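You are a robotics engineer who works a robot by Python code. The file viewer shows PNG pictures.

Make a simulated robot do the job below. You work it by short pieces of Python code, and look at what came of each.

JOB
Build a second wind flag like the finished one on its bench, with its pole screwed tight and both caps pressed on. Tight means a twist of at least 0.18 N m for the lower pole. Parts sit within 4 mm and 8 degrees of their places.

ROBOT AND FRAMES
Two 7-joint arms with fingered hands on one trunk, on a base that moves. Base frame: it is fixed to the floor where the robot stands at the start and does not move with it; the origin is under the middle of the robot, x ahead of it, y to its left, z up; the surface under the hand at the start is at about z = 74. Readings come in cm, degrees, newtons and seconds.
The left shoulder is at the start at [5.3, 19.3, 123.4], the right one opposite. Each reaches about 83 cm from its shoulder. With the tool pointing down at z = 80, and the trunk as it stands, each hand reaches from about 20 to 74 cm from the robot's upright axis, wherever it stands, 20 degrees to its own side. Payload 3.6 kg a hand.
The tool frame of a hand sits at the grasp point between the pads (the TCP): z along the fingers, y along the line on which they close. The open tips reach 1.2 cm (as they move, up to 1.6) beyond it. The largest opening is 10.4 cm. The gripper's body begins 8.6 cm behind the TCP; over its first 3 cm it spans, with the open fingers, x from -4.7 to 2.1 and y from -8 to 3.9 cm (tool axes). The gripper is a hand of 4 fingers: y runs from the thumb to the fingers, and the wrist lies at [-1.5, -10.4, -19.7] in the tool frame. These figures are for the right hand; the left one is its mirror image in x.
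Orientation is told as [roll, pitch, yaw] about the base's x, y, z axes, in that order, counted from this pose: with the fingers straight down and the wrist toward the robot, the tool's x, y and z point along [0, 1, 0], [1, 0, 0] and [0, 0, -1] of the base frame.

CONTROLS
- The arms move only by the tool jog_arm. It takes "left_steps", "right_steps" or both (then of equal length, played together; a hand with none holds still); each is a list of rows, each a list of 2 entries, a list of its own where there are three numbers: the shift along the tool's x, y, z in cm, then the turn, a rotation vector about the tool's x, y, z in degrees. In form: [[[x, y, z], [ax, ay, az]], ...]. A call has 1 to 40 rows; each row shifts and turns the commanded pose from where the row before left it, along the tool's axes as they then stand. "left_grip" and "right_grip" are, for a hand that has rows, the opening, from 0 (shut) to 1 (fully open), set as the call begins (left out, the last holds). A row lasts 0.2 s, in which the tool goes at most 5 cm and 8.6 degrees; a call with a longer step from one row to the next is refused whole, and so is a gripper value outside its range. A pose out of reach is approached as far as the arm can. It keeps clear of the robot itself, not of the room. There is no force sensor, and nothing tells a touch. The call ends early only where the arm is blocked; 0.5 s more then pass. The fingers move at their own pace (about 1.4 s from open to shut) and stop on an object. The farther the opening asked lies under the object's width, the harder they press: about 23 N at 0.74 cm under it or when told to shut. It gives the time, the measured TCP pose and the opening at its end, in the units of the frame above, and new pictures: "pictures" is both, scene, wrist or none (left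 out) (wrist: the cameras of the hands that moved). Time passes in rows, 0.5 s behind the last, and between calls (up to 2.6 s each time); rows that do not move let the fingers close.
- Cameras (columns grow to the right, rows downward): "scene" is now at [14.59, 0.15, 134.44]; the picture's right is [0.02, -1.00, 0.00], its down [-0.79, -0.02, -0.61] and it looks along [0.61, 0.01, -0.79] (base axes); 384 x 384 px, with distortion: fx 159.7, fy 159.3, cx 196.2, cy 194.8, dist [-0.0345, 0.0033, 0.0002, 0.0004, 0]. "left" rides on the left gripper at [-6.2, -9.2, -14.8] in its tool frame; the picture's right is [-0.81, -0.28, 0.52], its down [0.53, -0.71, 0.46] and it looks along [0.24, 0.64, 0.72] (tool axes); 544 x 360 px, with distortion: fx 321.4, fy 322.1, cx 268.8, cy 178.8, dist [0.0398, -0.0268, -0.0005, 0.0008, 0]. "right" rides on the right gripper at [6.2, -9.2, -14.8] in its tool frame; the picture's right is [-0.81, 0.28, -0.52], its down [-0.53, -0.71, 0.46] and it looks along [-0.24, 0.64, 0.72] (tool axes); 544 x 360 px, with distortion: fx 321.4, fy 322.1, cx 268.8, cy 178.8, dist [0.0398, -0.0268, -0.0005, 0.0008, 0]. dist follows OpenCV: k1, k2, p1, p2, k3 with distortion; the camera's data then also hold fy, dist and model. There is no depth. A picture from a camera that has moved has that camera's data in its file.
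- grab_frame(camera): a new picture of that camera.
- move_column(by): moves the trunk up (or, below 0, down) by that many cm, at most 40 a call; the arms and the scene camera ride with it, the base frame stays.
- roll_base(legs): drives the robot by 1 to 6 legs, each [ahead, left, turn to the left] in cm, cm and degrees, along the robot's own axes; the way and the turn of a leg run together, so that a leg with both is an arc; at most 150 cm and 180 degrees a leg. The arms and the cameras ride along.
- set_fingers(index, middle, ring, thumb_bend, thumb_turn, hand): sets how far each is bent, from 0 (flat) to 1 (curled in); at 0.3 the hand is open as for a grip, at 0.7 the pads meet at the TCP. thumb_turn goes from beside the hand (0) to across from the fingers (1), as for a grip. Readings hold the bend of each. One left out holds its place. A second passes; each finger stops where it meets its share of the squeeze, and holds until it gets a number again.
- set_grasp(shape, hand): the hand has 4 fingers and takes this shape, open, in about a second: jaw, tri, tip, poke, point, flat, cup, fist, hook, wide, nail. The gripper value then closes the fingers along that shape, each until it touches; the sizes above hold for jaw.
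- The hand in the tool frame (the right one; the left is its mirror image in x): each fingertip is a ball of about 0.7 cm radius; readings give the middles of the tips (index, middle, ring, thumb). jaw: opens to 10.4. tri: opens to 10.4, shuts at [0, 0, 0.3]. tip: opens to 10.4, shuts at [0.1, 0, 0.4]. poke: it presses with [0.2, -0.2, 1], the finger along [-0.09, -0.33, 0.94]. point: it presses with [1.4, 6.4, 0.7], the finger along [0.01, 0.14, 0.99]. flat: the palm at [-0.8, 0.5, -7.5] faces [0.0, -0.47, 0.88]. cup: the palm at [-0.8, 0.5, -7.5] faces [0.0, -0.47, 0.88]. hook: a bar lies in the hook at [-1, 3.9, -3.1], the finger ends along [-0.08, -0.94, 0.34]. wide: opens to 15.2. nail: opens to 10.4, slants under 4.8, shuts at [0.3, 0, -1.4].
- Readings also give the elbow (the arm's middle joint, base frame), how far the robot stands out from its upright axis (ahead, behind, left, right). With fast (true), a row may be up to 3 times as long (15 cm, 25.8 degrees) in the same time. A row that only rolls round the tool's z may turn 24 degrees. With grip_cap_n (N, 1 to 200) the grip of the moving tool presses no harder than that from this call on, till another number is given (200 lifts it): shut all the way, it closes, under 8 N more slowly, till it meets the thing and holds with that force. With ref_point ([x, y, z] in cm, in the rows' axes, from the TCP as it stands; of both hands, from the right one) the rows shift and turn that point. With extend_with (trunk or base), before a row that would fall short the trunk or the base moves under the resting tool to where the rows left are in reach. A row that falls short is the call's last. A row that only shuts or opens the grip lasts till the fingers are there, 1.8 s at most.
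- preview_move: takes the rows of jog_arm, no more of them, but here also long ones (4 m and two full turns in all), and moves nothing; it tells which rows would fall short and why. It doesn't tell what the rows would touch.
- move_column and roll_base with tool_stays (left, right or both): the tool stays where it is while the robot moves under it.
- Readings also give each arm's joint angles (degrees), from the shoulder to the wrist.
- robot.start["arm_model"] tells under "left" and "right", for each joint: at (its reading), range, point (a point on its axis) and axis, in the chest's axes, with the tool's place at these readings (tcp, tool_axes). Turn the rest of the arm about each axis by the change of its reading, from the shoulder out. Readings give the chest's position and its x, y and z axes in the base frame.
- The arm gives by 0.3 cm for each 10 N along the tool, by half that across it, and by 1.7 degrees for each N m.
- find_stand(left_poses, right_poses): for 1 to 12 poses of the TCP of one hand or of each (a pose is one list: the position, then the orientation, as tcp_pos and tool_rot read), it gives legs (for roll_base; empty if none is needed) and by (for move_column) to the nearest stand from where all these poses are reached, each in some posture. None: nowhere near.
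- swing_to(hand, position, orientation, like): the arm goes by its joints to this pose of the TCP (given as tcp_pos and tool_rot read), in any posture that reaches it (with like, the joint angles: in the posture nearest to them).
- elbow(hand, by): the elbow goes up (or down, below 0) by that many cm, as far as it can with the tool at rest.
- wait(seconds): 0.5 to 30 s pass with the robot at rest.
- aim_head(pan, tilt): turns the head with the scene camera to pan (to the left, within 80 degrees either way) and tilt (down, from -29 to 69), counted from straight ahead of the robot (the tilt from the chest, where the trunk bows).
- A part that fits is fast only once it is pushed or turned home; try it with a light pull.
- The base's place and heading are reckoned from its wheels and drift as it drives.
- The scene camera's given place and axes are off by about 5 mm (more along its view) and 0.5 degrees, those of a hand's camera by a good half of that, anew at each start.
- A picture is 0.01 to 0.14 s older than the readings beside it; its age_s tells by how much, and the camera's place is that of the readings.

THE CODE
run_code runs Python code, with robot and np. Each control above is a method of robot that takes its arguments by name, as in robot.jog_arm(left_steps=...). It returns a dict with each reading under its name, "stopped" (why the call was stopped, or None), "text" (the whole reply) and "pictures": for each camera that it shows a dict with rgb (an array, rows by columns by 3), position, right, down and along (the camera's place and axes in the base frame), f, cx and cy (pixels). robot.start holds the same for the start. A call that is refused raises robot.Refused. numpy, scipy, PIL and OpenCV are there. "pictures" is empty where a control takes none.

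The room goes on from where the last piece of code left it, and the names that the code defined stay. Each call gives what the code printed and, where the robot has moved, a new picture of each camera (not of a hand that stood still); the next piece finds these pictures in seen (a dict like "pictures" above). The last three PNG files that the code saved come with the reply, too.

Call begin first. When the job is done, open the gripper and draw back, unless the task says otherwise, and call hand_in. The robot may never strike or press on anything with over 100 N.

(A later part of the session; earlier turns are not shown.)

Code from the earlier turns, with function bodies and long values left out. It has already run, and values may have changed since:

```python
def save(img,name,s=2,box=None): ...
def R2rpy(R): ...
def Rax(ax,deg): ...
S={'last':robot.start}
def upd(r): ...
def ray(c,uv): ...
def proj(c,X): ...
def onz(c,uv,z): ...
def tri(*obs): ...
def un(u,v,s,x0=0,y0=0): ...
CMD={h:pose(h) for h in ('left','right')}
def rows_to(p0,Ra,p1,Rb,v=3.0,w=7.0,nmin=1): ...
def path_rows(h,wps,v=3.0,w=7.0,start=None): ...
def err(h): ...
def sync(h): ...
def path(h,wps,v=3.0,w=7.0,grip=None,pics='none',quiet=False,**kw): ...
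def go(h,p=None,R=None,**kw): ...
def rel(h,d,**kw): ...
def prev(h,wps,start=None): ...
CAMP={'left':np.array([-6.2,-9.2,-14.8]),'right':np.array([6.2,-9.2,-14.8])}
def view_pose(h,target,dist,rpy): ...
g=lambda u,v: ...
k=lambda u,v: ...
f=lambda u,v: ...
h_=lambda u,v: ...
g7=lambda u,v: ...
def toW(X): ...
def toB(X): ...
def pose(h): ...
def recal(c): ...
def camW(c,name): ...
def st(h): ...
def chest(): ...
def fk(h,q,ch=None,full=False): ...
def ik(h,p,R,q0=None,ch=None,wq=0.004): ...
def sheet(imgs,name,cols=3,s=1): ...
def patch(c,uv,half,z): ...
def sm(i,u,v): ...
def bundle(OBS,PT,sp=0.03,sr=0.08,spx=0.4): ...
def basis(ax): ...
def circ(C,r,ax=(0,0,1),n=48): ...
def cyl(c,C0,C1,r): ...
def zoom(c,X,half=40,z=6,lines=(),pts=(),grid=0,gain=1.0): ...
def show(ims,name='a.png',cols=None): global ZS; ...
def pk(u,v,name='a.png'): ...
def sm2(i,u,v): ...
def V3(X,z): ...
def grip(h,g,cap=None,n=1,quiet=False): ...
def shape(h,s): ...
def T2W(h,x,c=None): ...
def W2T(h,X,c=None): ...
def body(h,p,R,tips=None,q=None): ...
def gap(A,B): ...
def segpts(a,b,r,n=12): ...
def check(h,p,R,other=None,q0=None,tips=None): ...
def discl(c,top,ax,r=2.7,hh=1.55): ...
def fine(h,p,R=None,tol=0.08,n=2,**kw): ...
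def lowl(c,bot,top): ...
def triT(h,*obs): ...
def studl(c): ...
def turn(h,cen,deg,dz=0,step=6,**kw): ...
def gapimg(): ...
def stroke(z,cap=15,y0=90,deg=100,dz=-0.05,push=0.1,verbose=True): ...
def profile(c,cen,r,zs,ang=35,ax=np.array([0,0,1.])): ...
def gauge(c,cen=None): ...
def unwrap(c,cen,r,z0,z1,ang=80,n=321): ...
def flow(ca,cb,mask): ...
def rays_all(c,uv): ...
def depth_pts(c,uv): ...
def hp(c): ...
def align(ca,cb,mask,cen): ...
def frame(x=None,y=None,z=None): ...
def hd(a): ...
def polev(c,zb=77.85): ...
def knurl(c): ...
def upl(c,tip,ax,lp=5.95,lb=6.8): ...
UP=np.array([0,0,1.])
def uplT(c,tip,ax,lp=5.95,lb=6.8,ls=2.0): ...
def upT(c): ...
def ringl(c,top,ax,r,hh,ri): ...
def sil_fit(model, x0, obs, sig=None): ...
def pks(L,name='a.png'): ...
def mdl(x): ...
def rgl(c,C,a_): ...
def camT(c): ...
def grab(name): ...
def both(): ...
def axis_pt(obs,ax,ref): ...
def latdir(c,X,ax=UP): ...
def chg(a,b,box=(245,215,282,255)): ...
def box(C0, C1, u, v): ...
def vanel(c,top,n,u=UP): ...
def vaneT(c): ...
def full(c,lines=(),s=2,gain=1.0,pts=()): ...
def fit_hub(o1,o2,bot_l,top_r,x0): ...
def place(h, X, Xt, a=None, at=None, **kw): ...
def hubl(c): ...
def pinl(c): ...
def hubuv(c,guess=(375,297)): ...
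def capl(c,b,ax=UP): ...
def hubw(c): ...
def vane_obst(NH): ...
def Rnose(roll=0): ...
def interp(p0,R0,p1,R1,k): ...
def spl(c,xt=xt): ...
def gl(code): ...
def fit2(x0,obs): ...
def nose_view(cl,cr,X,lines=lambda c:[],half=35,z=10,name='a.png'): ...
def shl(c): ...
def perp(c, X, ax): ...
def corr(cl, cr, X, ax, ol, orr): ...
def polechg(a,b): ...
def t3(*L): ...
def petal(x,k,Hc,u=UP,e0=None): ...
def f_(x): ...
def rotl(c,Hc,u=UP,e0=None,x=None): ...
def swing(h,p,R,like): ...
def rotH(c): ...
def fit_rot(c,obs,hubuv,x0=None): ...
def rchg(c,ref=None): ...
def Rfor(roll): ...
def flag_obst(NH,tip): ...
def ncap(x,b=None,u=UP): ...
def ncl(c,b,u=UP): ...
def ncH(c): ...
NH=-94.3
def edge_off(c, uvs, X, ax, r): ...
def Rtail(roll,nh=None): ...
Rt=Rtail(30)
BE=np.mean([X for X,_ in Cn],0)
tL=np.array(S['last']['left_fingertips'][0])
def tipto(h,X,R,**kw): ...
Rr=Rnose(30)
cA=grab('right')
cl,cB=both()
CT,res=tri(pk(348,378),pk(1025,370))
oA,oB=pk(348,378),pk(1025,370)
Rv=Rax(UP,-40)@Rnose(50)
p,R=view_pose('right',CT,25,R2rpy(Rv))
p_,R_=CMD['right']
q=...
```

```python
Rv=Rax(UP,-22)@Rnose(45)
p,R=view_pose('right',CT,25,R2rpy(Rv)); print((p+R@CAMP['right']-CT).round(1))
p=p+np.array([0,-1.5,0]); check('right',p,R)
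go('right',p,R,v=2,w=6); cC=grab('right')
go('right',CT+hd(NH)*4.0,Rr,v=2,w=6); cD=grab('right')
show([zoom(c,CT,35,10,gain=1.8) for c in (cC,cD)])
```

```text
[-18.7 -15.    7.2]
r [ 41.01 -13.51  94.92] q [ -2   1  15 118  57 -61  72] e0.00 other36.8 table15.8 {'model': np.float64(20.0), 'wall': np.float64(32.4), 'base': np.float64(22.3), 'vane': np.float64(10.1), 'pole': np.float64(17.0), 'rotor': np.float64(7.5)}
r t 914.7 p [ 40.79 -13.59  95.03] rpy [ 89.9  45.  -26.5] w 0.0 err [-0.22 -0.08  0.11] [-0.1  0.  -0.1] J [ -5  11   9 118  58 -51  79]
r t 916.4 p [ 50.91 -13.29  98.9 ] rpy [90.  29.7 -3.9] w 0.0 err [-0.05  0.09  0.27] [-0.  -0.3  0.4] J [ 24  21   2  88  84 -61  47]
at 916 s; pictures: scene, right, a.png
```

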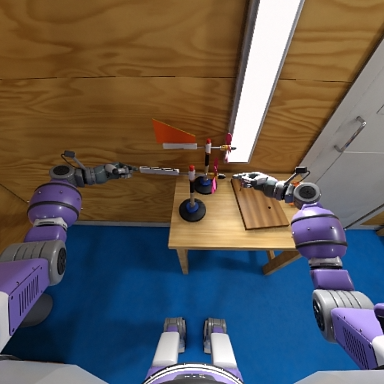

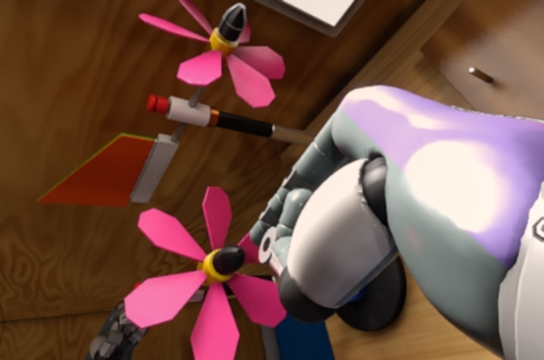

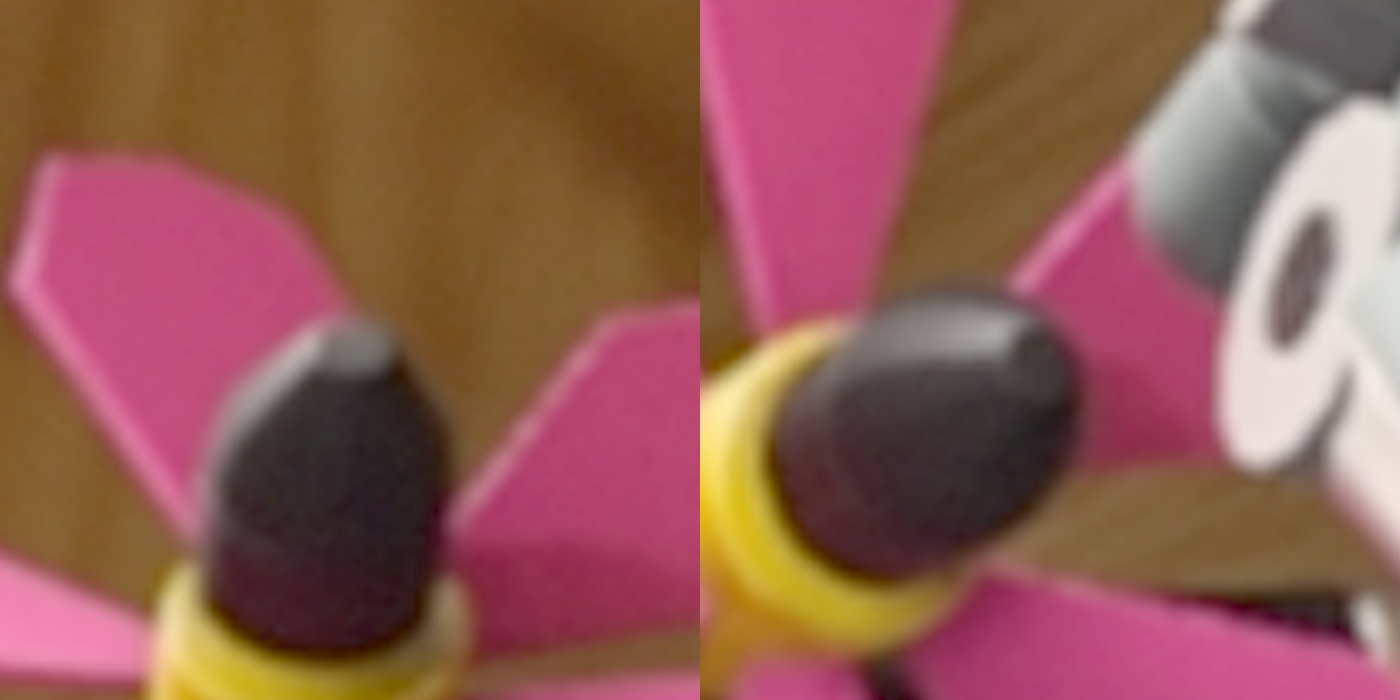

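```python
oC,oD=pk(360,347),pk(1043,356)
CT,res=tri(oA,oB,oC,oD); print(CT,res, tri(oC,oD), tri(oC,oB))
o,d=ray(*oD); Xd=o+d*((CT-o)@d); xT=W2T('right',Xd,cD); tR=np.array(S['last']['right_fingertips'][0]); print('cap tip in tool',xT,'finger',tR)
p,R=pose('right')
dv=xT-tR-[0,-0.05,0.8+0.7]
rel('right',R@dv,v=0.5)
rel('left',hd(NH)*0.7,v=0.3)
cl,cr=both(); cs=grab('scene')
show([zoom(cl,BE,45,8,gain=1.5,pts=[T2W('left',tL,cl),BE]),zoom(cr,(250,242),45,8,gain=1.5,pts=[T2W('right',tR,cr),T2W('right',tR+[0,0,1.5],cr)])])
```

```text
[51.23 -9.43 98.64] [0.03 0.05 0.06 0.03] (array([51.22, -9.45, 98.64]), array([0.05, 0.05])) (array([51.22, -9.44, 98.64]), array([0.05, 0.05]))
cap tip in tool [-0.1   0.25  3.8 ] finger [0.16 0.13 0.3 ]
r t 917.8 p [ 50.98 -11.34  98.45] rpy [89.9 29.7 -4.2] w 0.0 err [-0.13  0.04  0.13] [-0.1 -0.3  0.1] J [ 24  19   0  89  81 -59  48]
l t 918.7 p [53.72 22.4  98.97] rpy [-90.   29.9  -4.1] w 0.0 err [ 0.03 -0.1   0.04] [-0.  -0.1  0.2] J [ 42  26   5  58  93 -79  29]
at 919 s; pictures: scene, right, left, a.png
```

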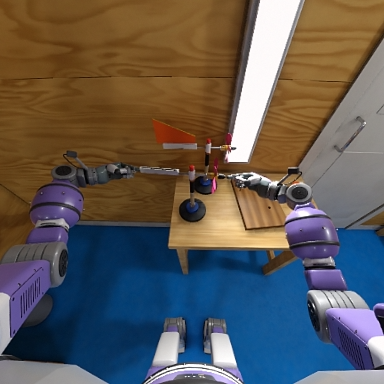

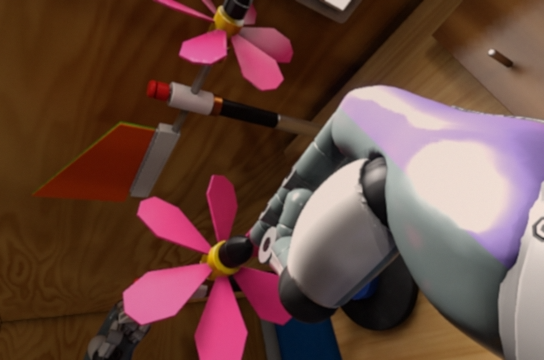

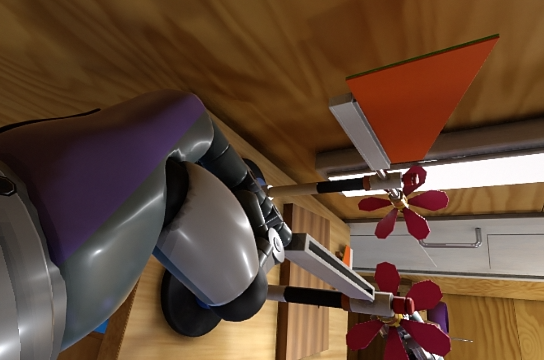

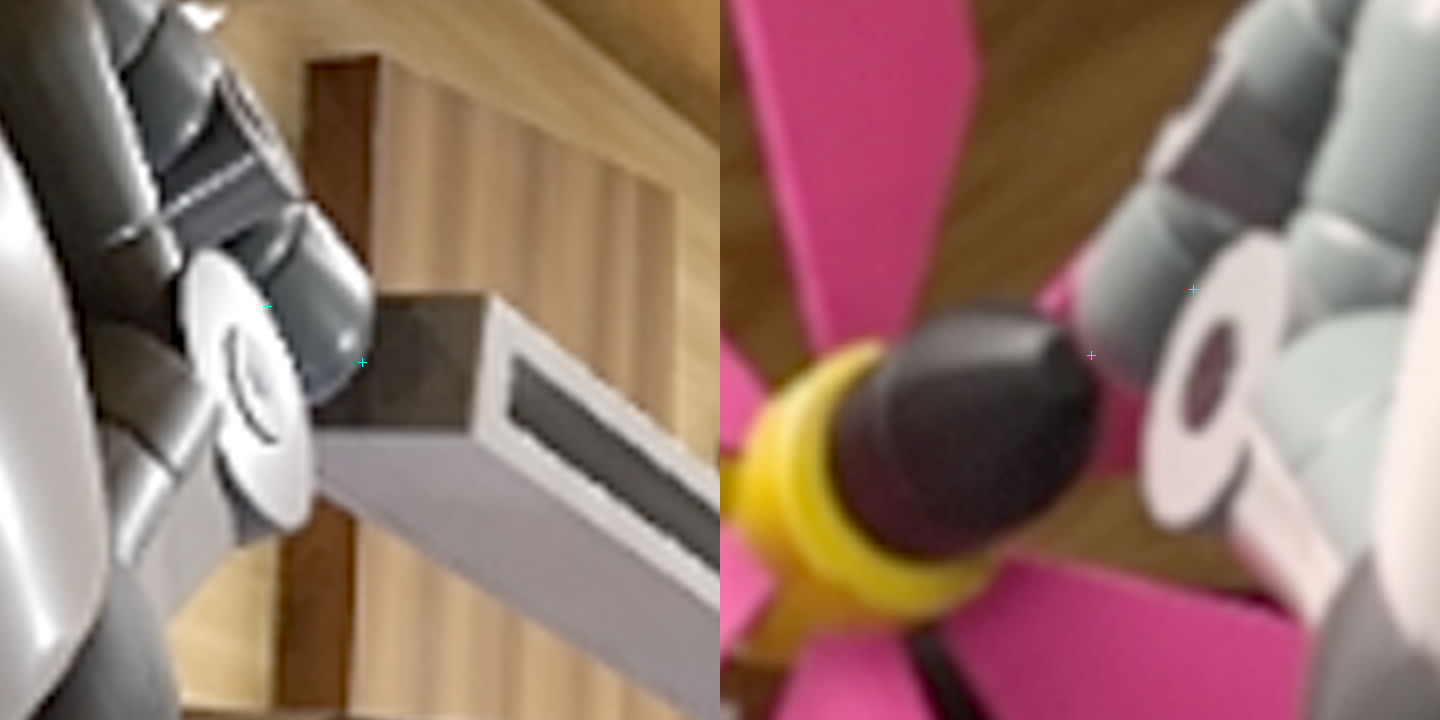

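```python
refR=cr; refL=cl
bxR=(195,235,248,285)
for i in range(6):
    rel('left',hd(NH)*(0.25 if i==0 else 0.12),v=0.12,quiet=True)
    cl,cr=both(); a_=chg(refR,cr,bxR); print(i,a_,S['last']['left_fingertips'][0],err('left')[0].round(2))
    if np.hypot(a_[0],a_[1])>0.4: break
show([zoom(cl,BE,45,8,gain=1.5,pts=[T2W('left',tL,cl),BE]),zoom(cr,(250,242),45,8,gain=1.5,pts=[T2W('right',tR,cr),T2W('right',tR+[0,0,1.5],cr)])])
```

```text
0 (0.53, -1.23, 0.995) [-0.34, 0.11, 0.3] [-0.02 -0.03  0.03]
at 920 s; pictures: scene, a.png
```

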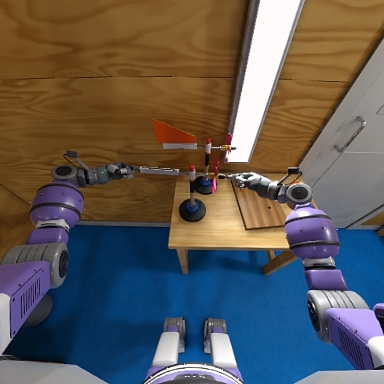

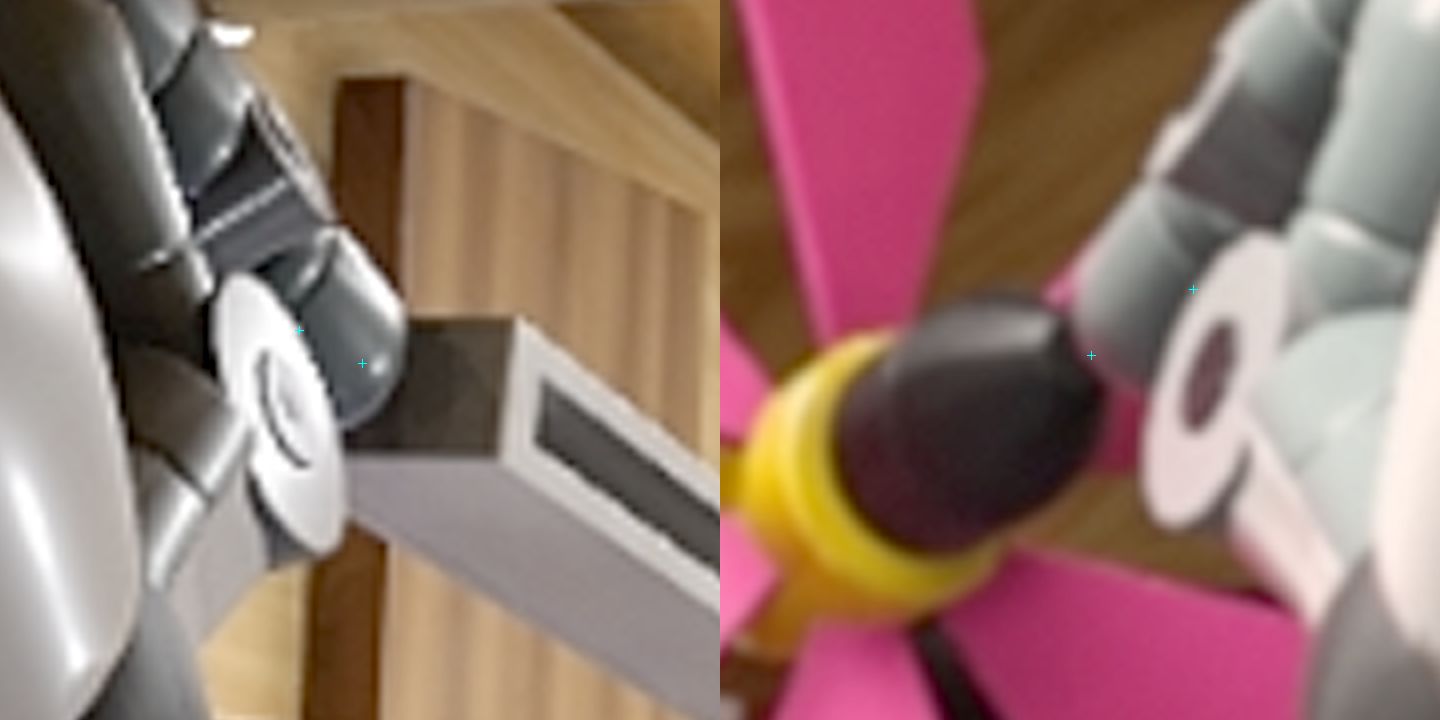

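```python
refR=cr; refL=cl; last=cr
for i,s_ in enumerate((0.35,0.15,0.15,0.15,0.15)):
    rel('right',-hd(NH)*s_,v=0.12,quiet=True)
    cl,cr=both(); a_=chg(last,cr,(200,240,245,285)); last=cr
    print(i,a_,chg(refL,cl,(300,225,380,300)),S['last']['right_fingertips'][0],S['last']['left_fingertips'][0],err('right')[0].round(2))
    if i>0 and a_[0]<0.55: break
show([zoom(cl,(295,245),45,8,gain=1.5),zoom(cr,(250,242),45,8,gain=1.5,pts=[T2W('right',tR,cr)])])
```

```text
0 (2.69, -2.18, 0.995) (-0.07, -0.01, 0.994) [0.16, 0.13, 0.3] [-0.34, 0.11, 0.3] [-0.24  0.01  0.07]
1 (0.36, 0.09, 0.997) (-0.23, 0.02, 0.992) [0.16, 0.13, 0.3] [-0.34, 0.11, 0.3] [-0.23  0.11  0.02]
at 921 s; pictures: scene, right, a.png
```

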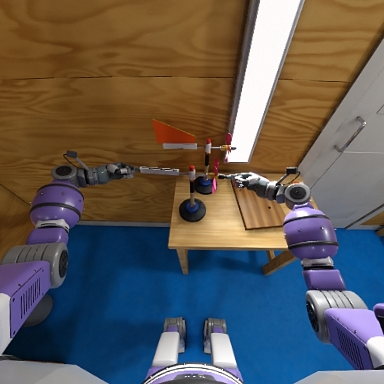

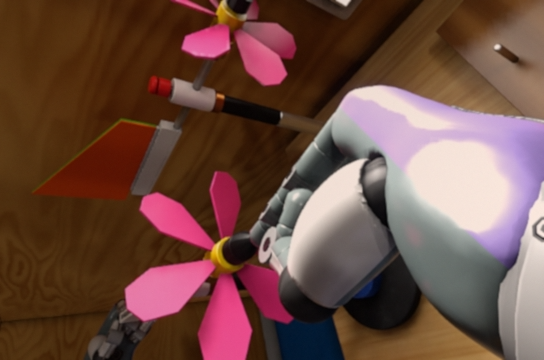

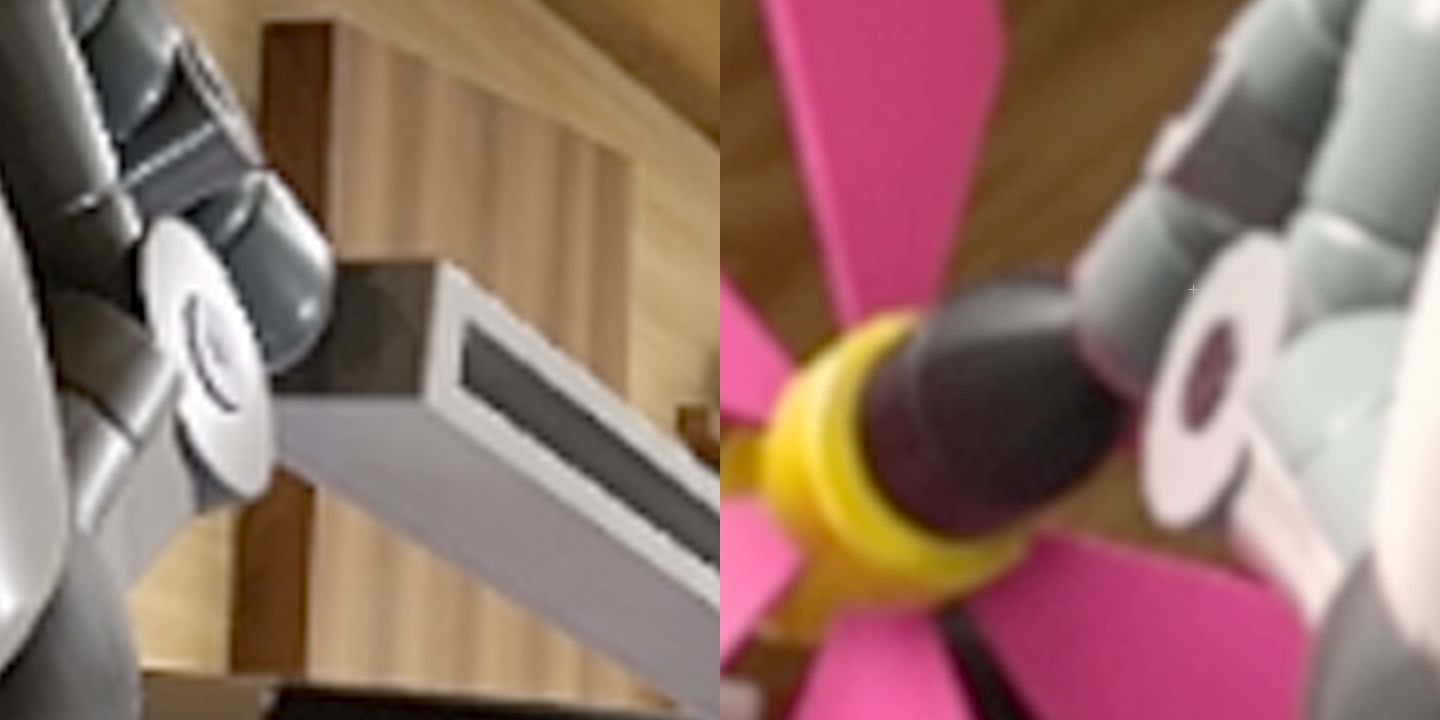

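```python
def both_rel(dl,dr,n=2):
    rows={}
    for h,d in (('left',dl),('right',dr)):
        p,R=CMD[h]; rows[h+'_steps']=[[[float(t) for t in R.T@np.array(d)/n],[0,0,0]]]*n; CMD[h]=(p+np.array(d),R)
    r=upd(robot.jog_arm(**rows))
    if r['stopped']: print('STOP',r['stopped']); sync('left'); sync('right')
    return r
refR=cr; refL=cl; ims=[]; tot=0
for i in range(3):
    both_rel(hd(NH)*0.2,-hd(NH)*0.2); tot+=0.2
    cl,cr=both(); a_=chg(refR,cr,(232,232,250,262)); b_=chg(refL,cl,(300,232,325,262))
    print(round(tot,1),'cap',a_,'hub',chg(refR,cr,(195,240,222,285)),'bar',b_,S['last']['right_fingertips'][0],S['last']['left_fingertips'][0],'eR',(err('right')[0]@hd(NH)).round(2),'eL',(err('left')[0]@hd(NH)).round(2))
    ims+=[zoom(cl,(295,245),30,8,gain=1.5),zoom(cr,(238,247),30,8,gain=1.6)]
    if max(abs(a_[0]),abs(a_[1]),abs(b_[0]),abs(b_[1]))>2.5: break
show(ims[0::2]+ims[1::2],cols=len(ims)//2)
```

```text
0.2 cap (-1.13, 1.61, 0.993) hub (-0.15, 0.99, 0.995) bar (-1.55, -0.13, 0.98) [0.2, -0.05, 0.17] [-0.17, 0.03, 0.23] eR 0.07 eL -0.2
0.4 cap (0.79, 0.76, 0.993) hub (0.51, 0.73, 0.996) bar (-0.68, 1.31, 0.973) [0.13, 0.02, 0.31] [-0.2, -0.13, 0.34] eR 0.23 eL -0.38
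0.6 cap (1.08, 1.2, 0.99) hub (0.28, 0.99, 0.987) bar (-0.55, 1.69, 0.983) [0.13, 0.02, 0.31] [-0.27, -0.23, 0.19] eR 0.44 eL -0.47
at 924 s; pictures: scene, a.png
```

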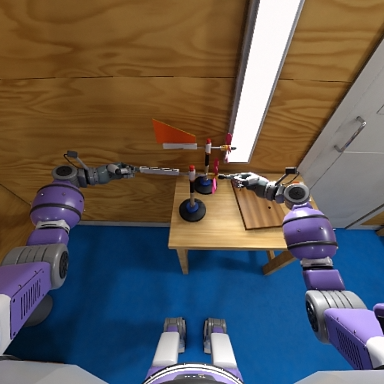

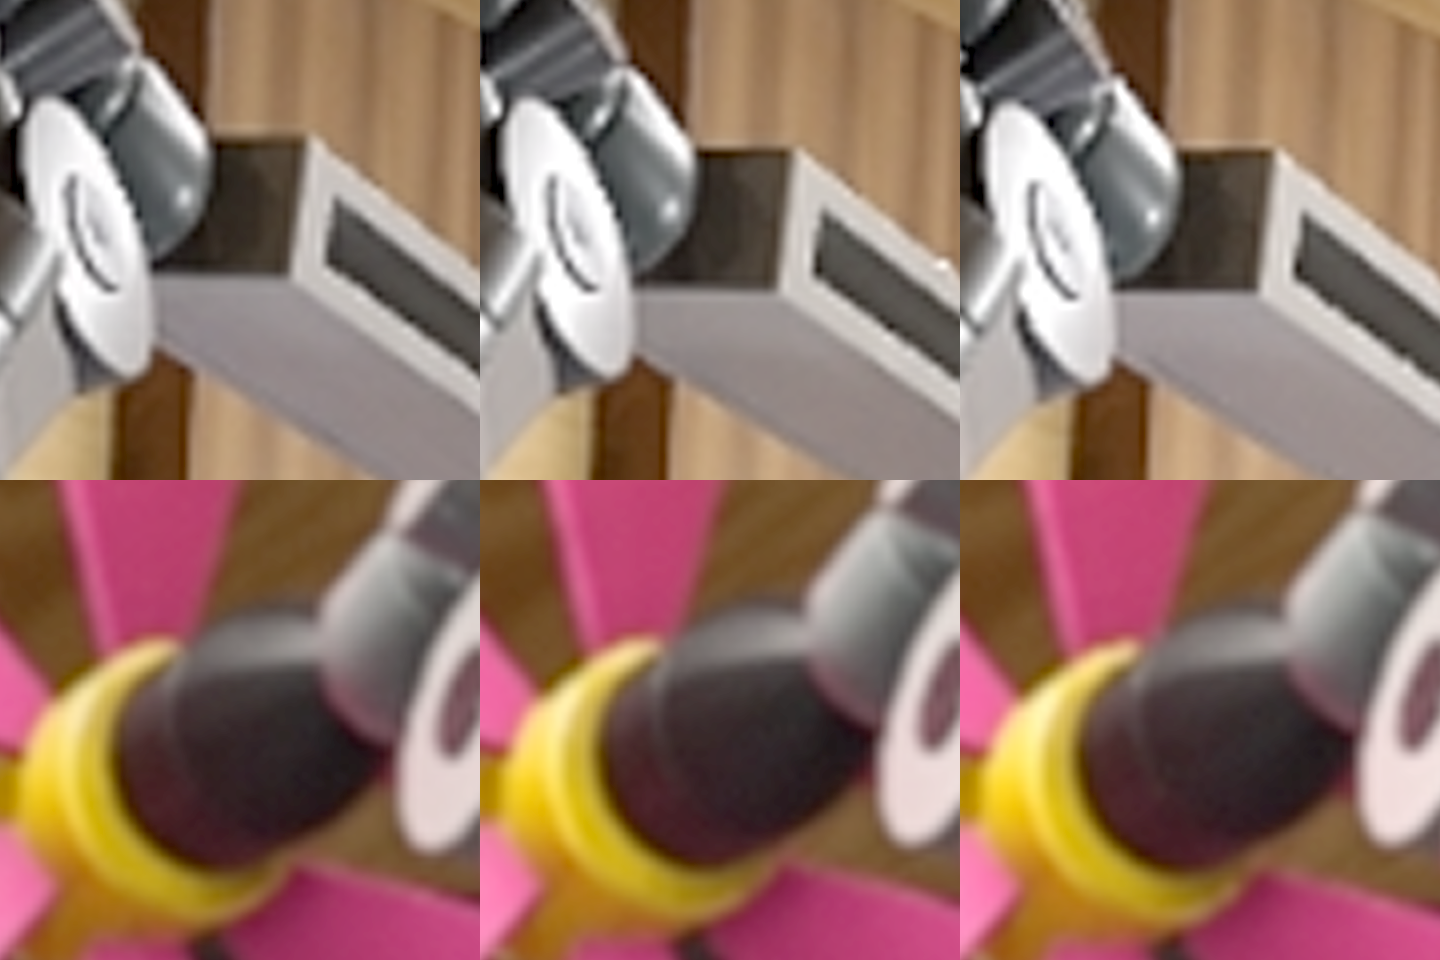

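```python
ims=[]
for i in range(3):
    both_rel(hd(NH)*0.17,-hd(NH)*0.17); tot+=0.17
    cl,cr=both(); a_=chg(refR,cr,(232,232,250,262)); b_=chg(refL,cl,(300,232,325,262))
    print(round(tot,2),'cap',a_,'hub',chg(refR,cr,(195,240,222,285)),'bar',b_,S['last']['right_fingertips'][0],S['last']['left_fingertips'][0],'eR',(err('right')[0]@hd(NH)).round(2),'eL',(err('left')[0]@hd(NH)).round(2))
    ims+=[zoom(cl,(295,245),30,8,gain=1.5),zoom(cr,(238,247),30,8,gain=1.6)]
    if max(abs(a_[0]),abs(a_[1]),abs(b_[0]),abs(b_[1]))>4.5: break
show(ims[0::2]+ims[1::2],cols=len(ims)//2)
```

```text
0.77 cap (0.05, 2.14, 0.991) hub (0.34, 1.5, 0.966) bar (-1.79, -0.34, 0.968) [0.2, -0.05, 0.23] [-0.23, 0.08, 0.31] eR 0.63 eL -0.8
0.94 cap (0.08, 1.65, 0.992) hub (0.27, 1.37, 0.969) bar (-1.47, 0.32, 0.952) [0.2, -0.05, 0.23] [-0.25, -0.03, 0.31] eR 0.76 eL -0.94
1.11 cap (0.13, 2.1, 0.986) hub (0.3, 1.13, 0.963) bar (-1.13, 0.94, 0.98) [0.2, -0.05, 0.23] [-0.25, -0.03, 0.31] eR 0.89 eL -1.12
at 926 s; pictures: scene, a.png
```

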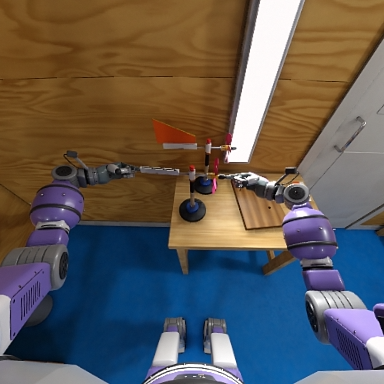

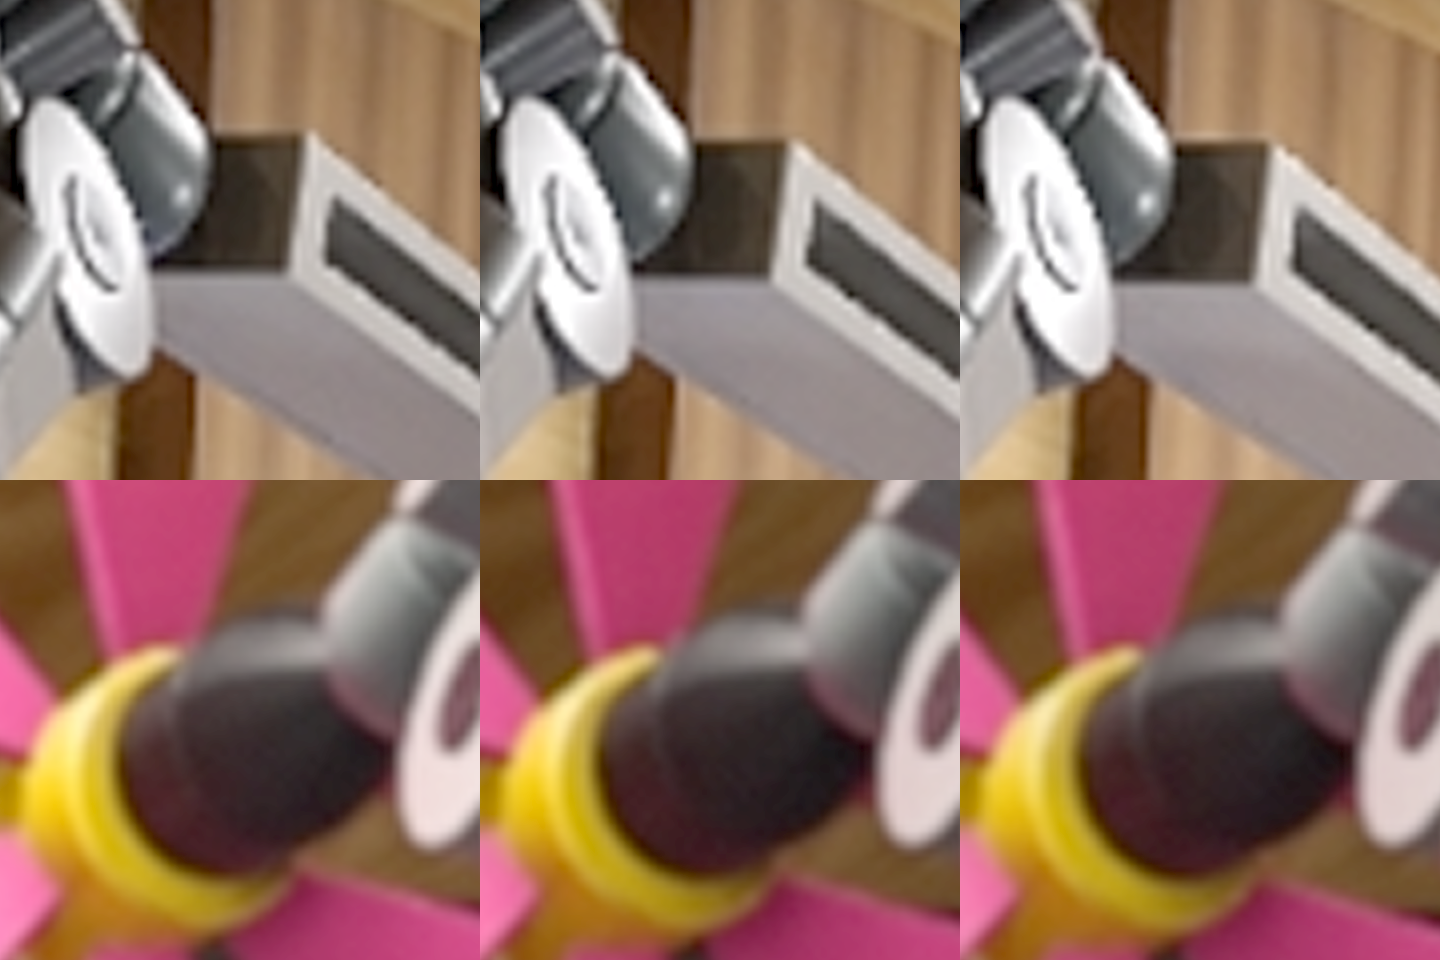

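```python
upd(robot.wait(seconds=1))
both_rel(-hd(NH)*1.15,hd(NH)*1.15,n=8)
both_rel(-hd(NH)*0.6,hd(NH)*0.6,n=3)
cl,cr=both()
both_rel(-hd(NH)*5,hd(NH)*4,n=4)
show([zoom(c,(232,250),30,12,gain=1.6) for c in (refR,cr)])
```

```text
at 932 s; pictures: scene, right, left, a.png
```

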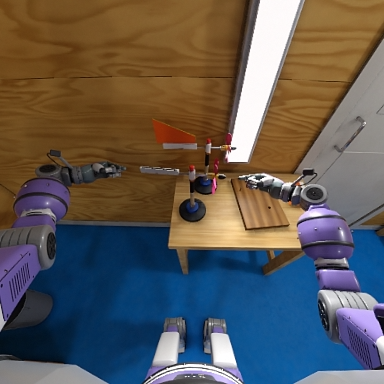

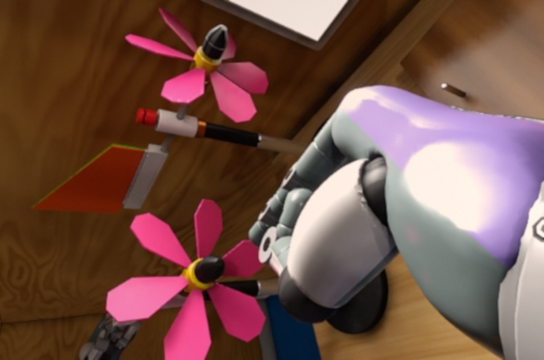

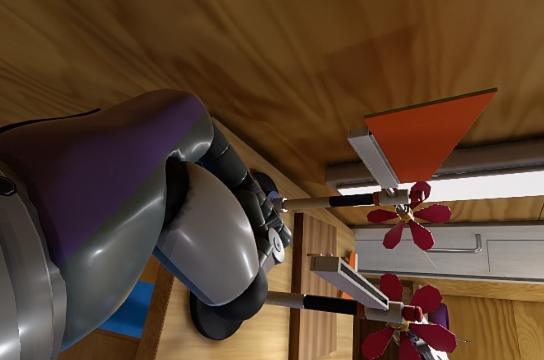

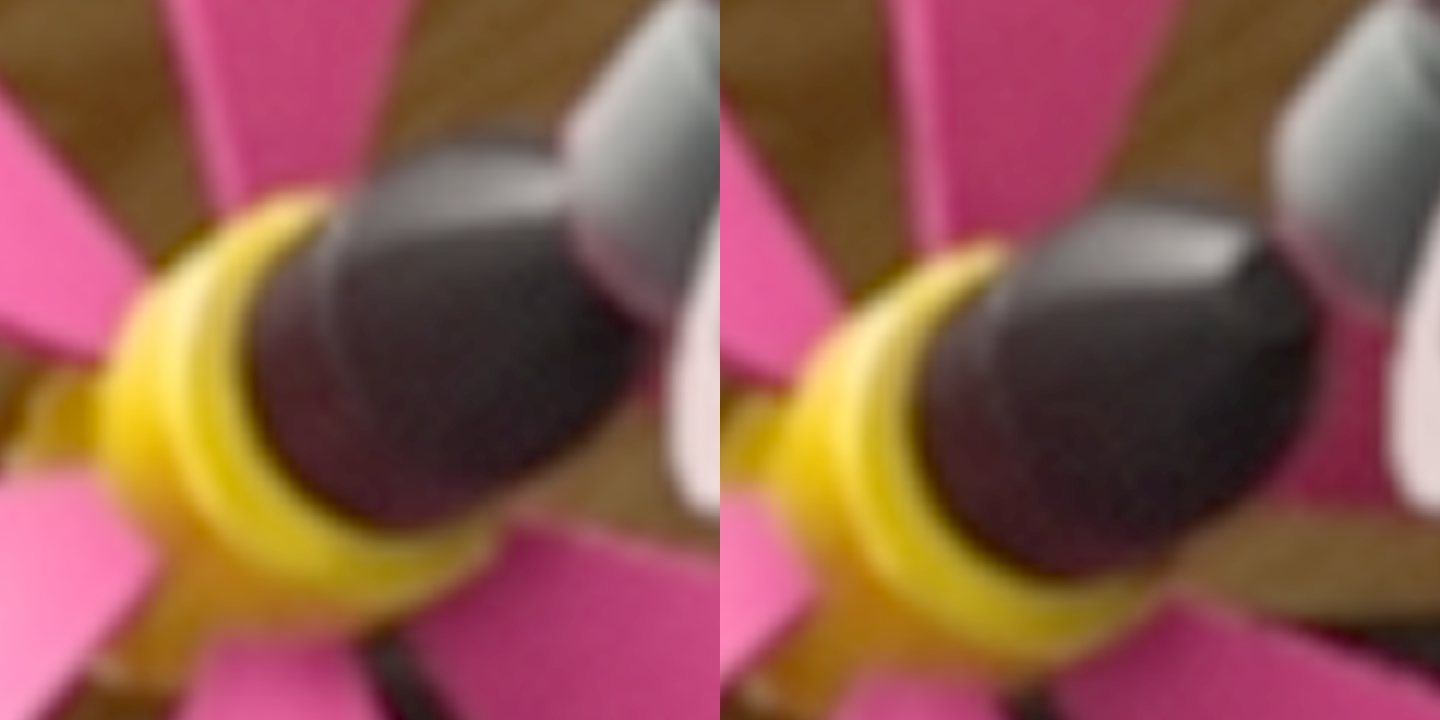

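```python
rel('right',hd(NH)*1.5,v=1.5,quiet=True)
shape('right','tri'); grip('right',0.36,cap=3,n=2)
go('right',CT+hd(NH)*2.5,Rr,v=1.5)
cr=grab('right')
show([zoom(cr,CT,35,12,gain=1.8,lines=ncl(cr,CT-hd(NH)*2.5,hd(NH)))])
```

```text
grip 0.36 w 3.72 tips [[0.83, 2.55, 0.39], [-0.95, 2.47, 0.39], [-2.48, -0.71, -5.6], [0.0, -2.71, 0.35]] bend [0.55, 0.56, 0.95, 0.55, 1.0]
r t 936.6 p [ 51.04 -11.94  98.83] rpy [89.9 29.7 -4.2] w 3.8 err [-0.   -0.01  0.19] [-0.1 -0.3  0.1] J [ 24  20   0  89  82 -59  48]
at 937 s; pictures: scene, right, a.png
```

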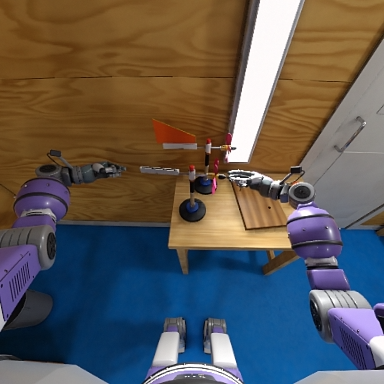

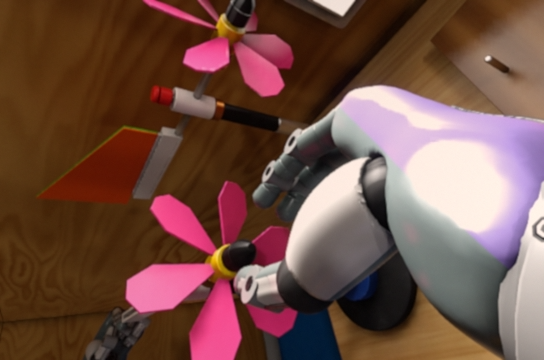

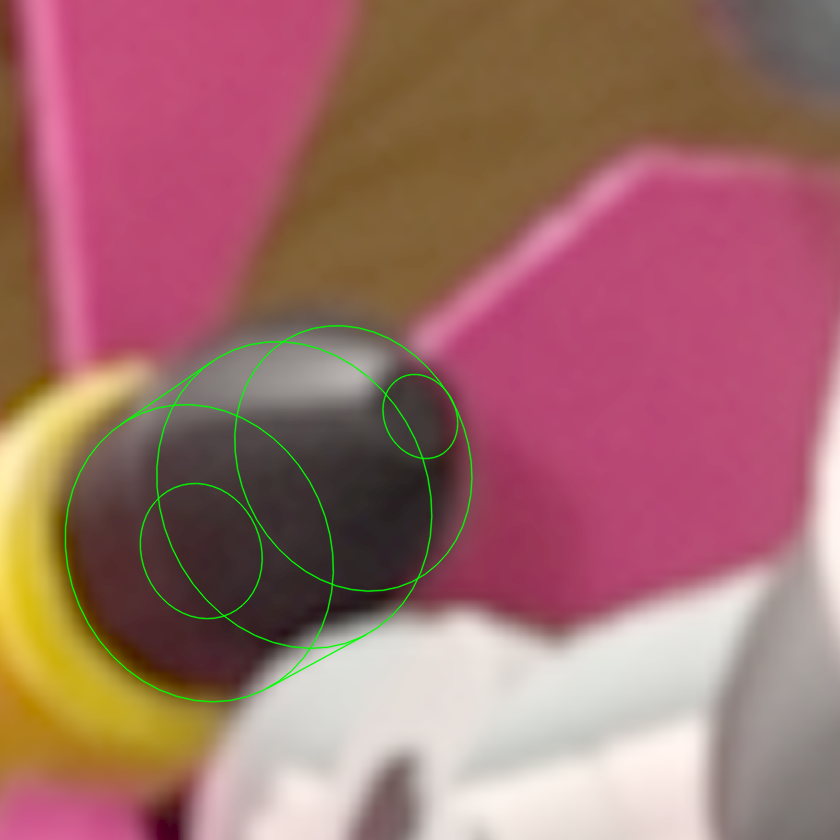

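```python
rel('right',-hd(NH)*3.6+np.array([0.06,0,0.0]),v=0.7,quiet=True)
grip('right',0,cap=3,n=3)
cl0,cr0=both(); ims=[zoom(cr0,(250,240),30,8,gain=1.7)]
for s_ in (0.2,0.25):
    rel('right',hd(NH)*s_,v=0.1,quiet=True)
    cl,cr=both(); print('cap in hand',chg(cr0,cr,(256,220,284,240)),'hub/petals in hand',chg(cr0,cr,(195,225,240,280)),'bar',chg(cl0,cl,(305,250,360,300)),'ringL',chg(cl0,cl,(340,295,410,325)))
    ims.append(zoom(cr,(250,240),30,8,gain=1.7))
show(ims)
```

```text
grip 0 w 0.91 tips [[0.8, 1.04, 0.36], [-0.89, 1.0, 0.38], [-2.55, -0.6, -5.96], [0.0, -1.57, 0.29]] bend [0.68, 0.67, 0.98, 0.64, 1.0]
cap in hand (-0.13, 0.15, 0.996) hub/petals in hand (-0.5, 0.07, 0.998) bar (0.94, -0.18, 0.89) ringL (0.3, 0.04, 0.975)
cap in hand (-1.08, 0.68, 0.991) hub/petals in hand (-1.27, 0.69, 0.994) bar (0.62, 0.26, 0.898) ringL (0.3, 0.33, 0.967)
at 942 s; pictures: scene, right, a.png
```

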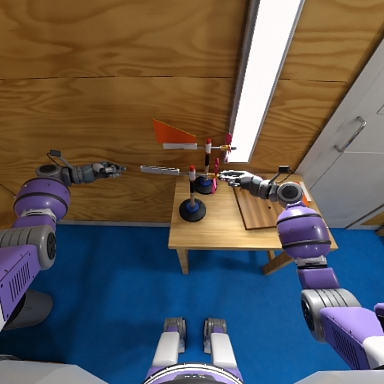

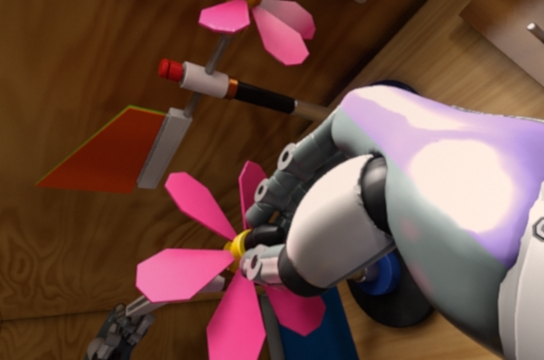

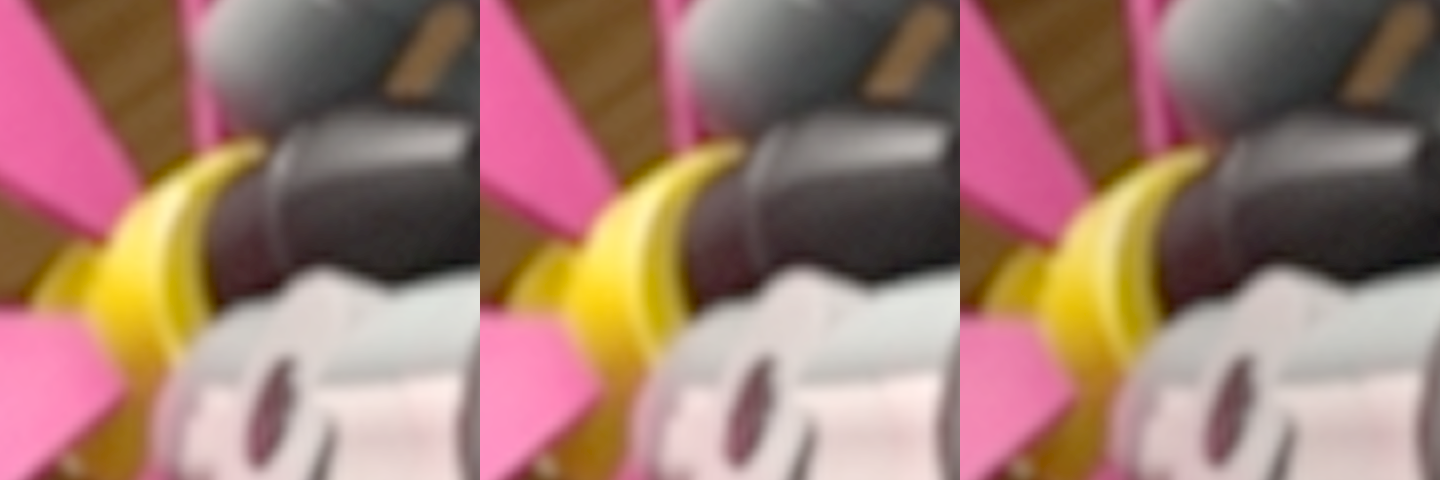

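```python
rel('right',-hd(NH)*0.28,v=0.1,quiet=True)
grip('right',0.36,n=3)
rel('right',hd(NH)*1.5,v=0.4,quiet=True)
rel('right',hd(NH)*8,v=1.5)
cl,cr=both()
show([zoom(cl,BE+[0,-5,0],70,5,gain=1.4),zoom(cr,CT,70,5,gain=1.5)])
```

```text
grip 0.36 w 3.67 tips [[0.81, 2.56, 0.39], [-0.79, 2.56, 0.45], [-2.51, -0.66, -5.52], [0.0, -2.71, 0.33]] bend [0.55, 0.55, 0.95, 0.56, 1.0]
r t 947.2 p [ 50.48 -17.92  98.75] rpy [89.9 29.6 -4.1] w 3.67 err [-0.17  0.06  0.11] [-0.1 -0.4  0.2] J [ 24  24   5  85  89 -64  43]
at 947 s; pictures: scene, right, a.png
```

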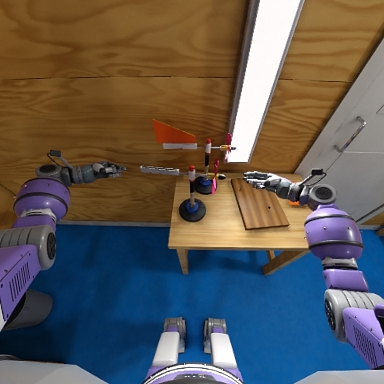

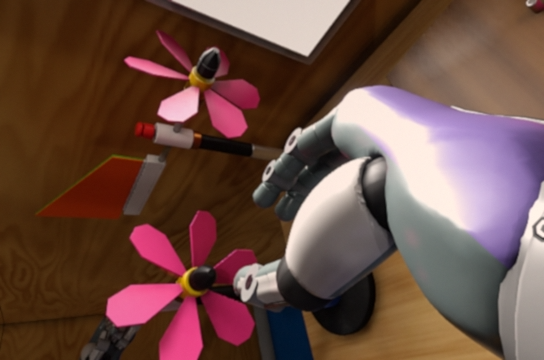

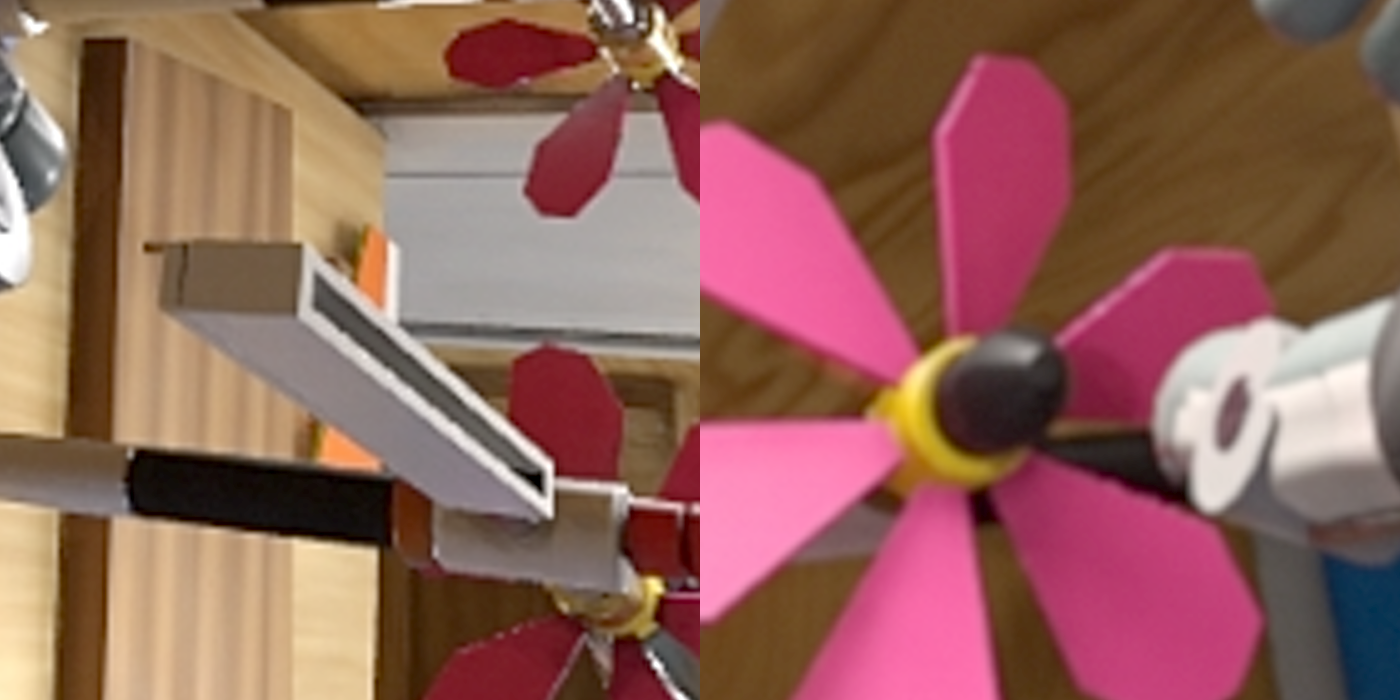

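```python
cM1=cl
check('left',[46,28,104],Rax(UP,35)@Rt)
go('left',[46,28,104],Rax(UP,35)@Rt,v=2,w=6); cM2=grab('left')
show([full(cM1,s=2),full(cM2,s=2)],cols=1) if False else save(np.vstack([full(cM1,s=2,gain=1.3),full(cM2,s=2,gain=1.3)]),'a.png',1)
```

```text
l [ 46.  28. 104.] q [ 13   8  35 112  66 -71  61] e0.01 other43.5 table99.0 {'model': np.float64(21.3), 'wall': np.float64(27.7), 'base': np.float64(33.0), 'vane': np.float64(9.5), 'pole': np.float64(24.4), 'rotor': np.float64(31.1)}
l t 948.9 p [ 46.14  27.95 103.88] rpy [-89.8  30.   31. ] w 0.0 err [ 0.14 -0.05 -0.12] [0.1 0.1 0.2] J [  4  24  23 112  74 -52  69]
at 949 s; pictures: scene, left, a.png
```

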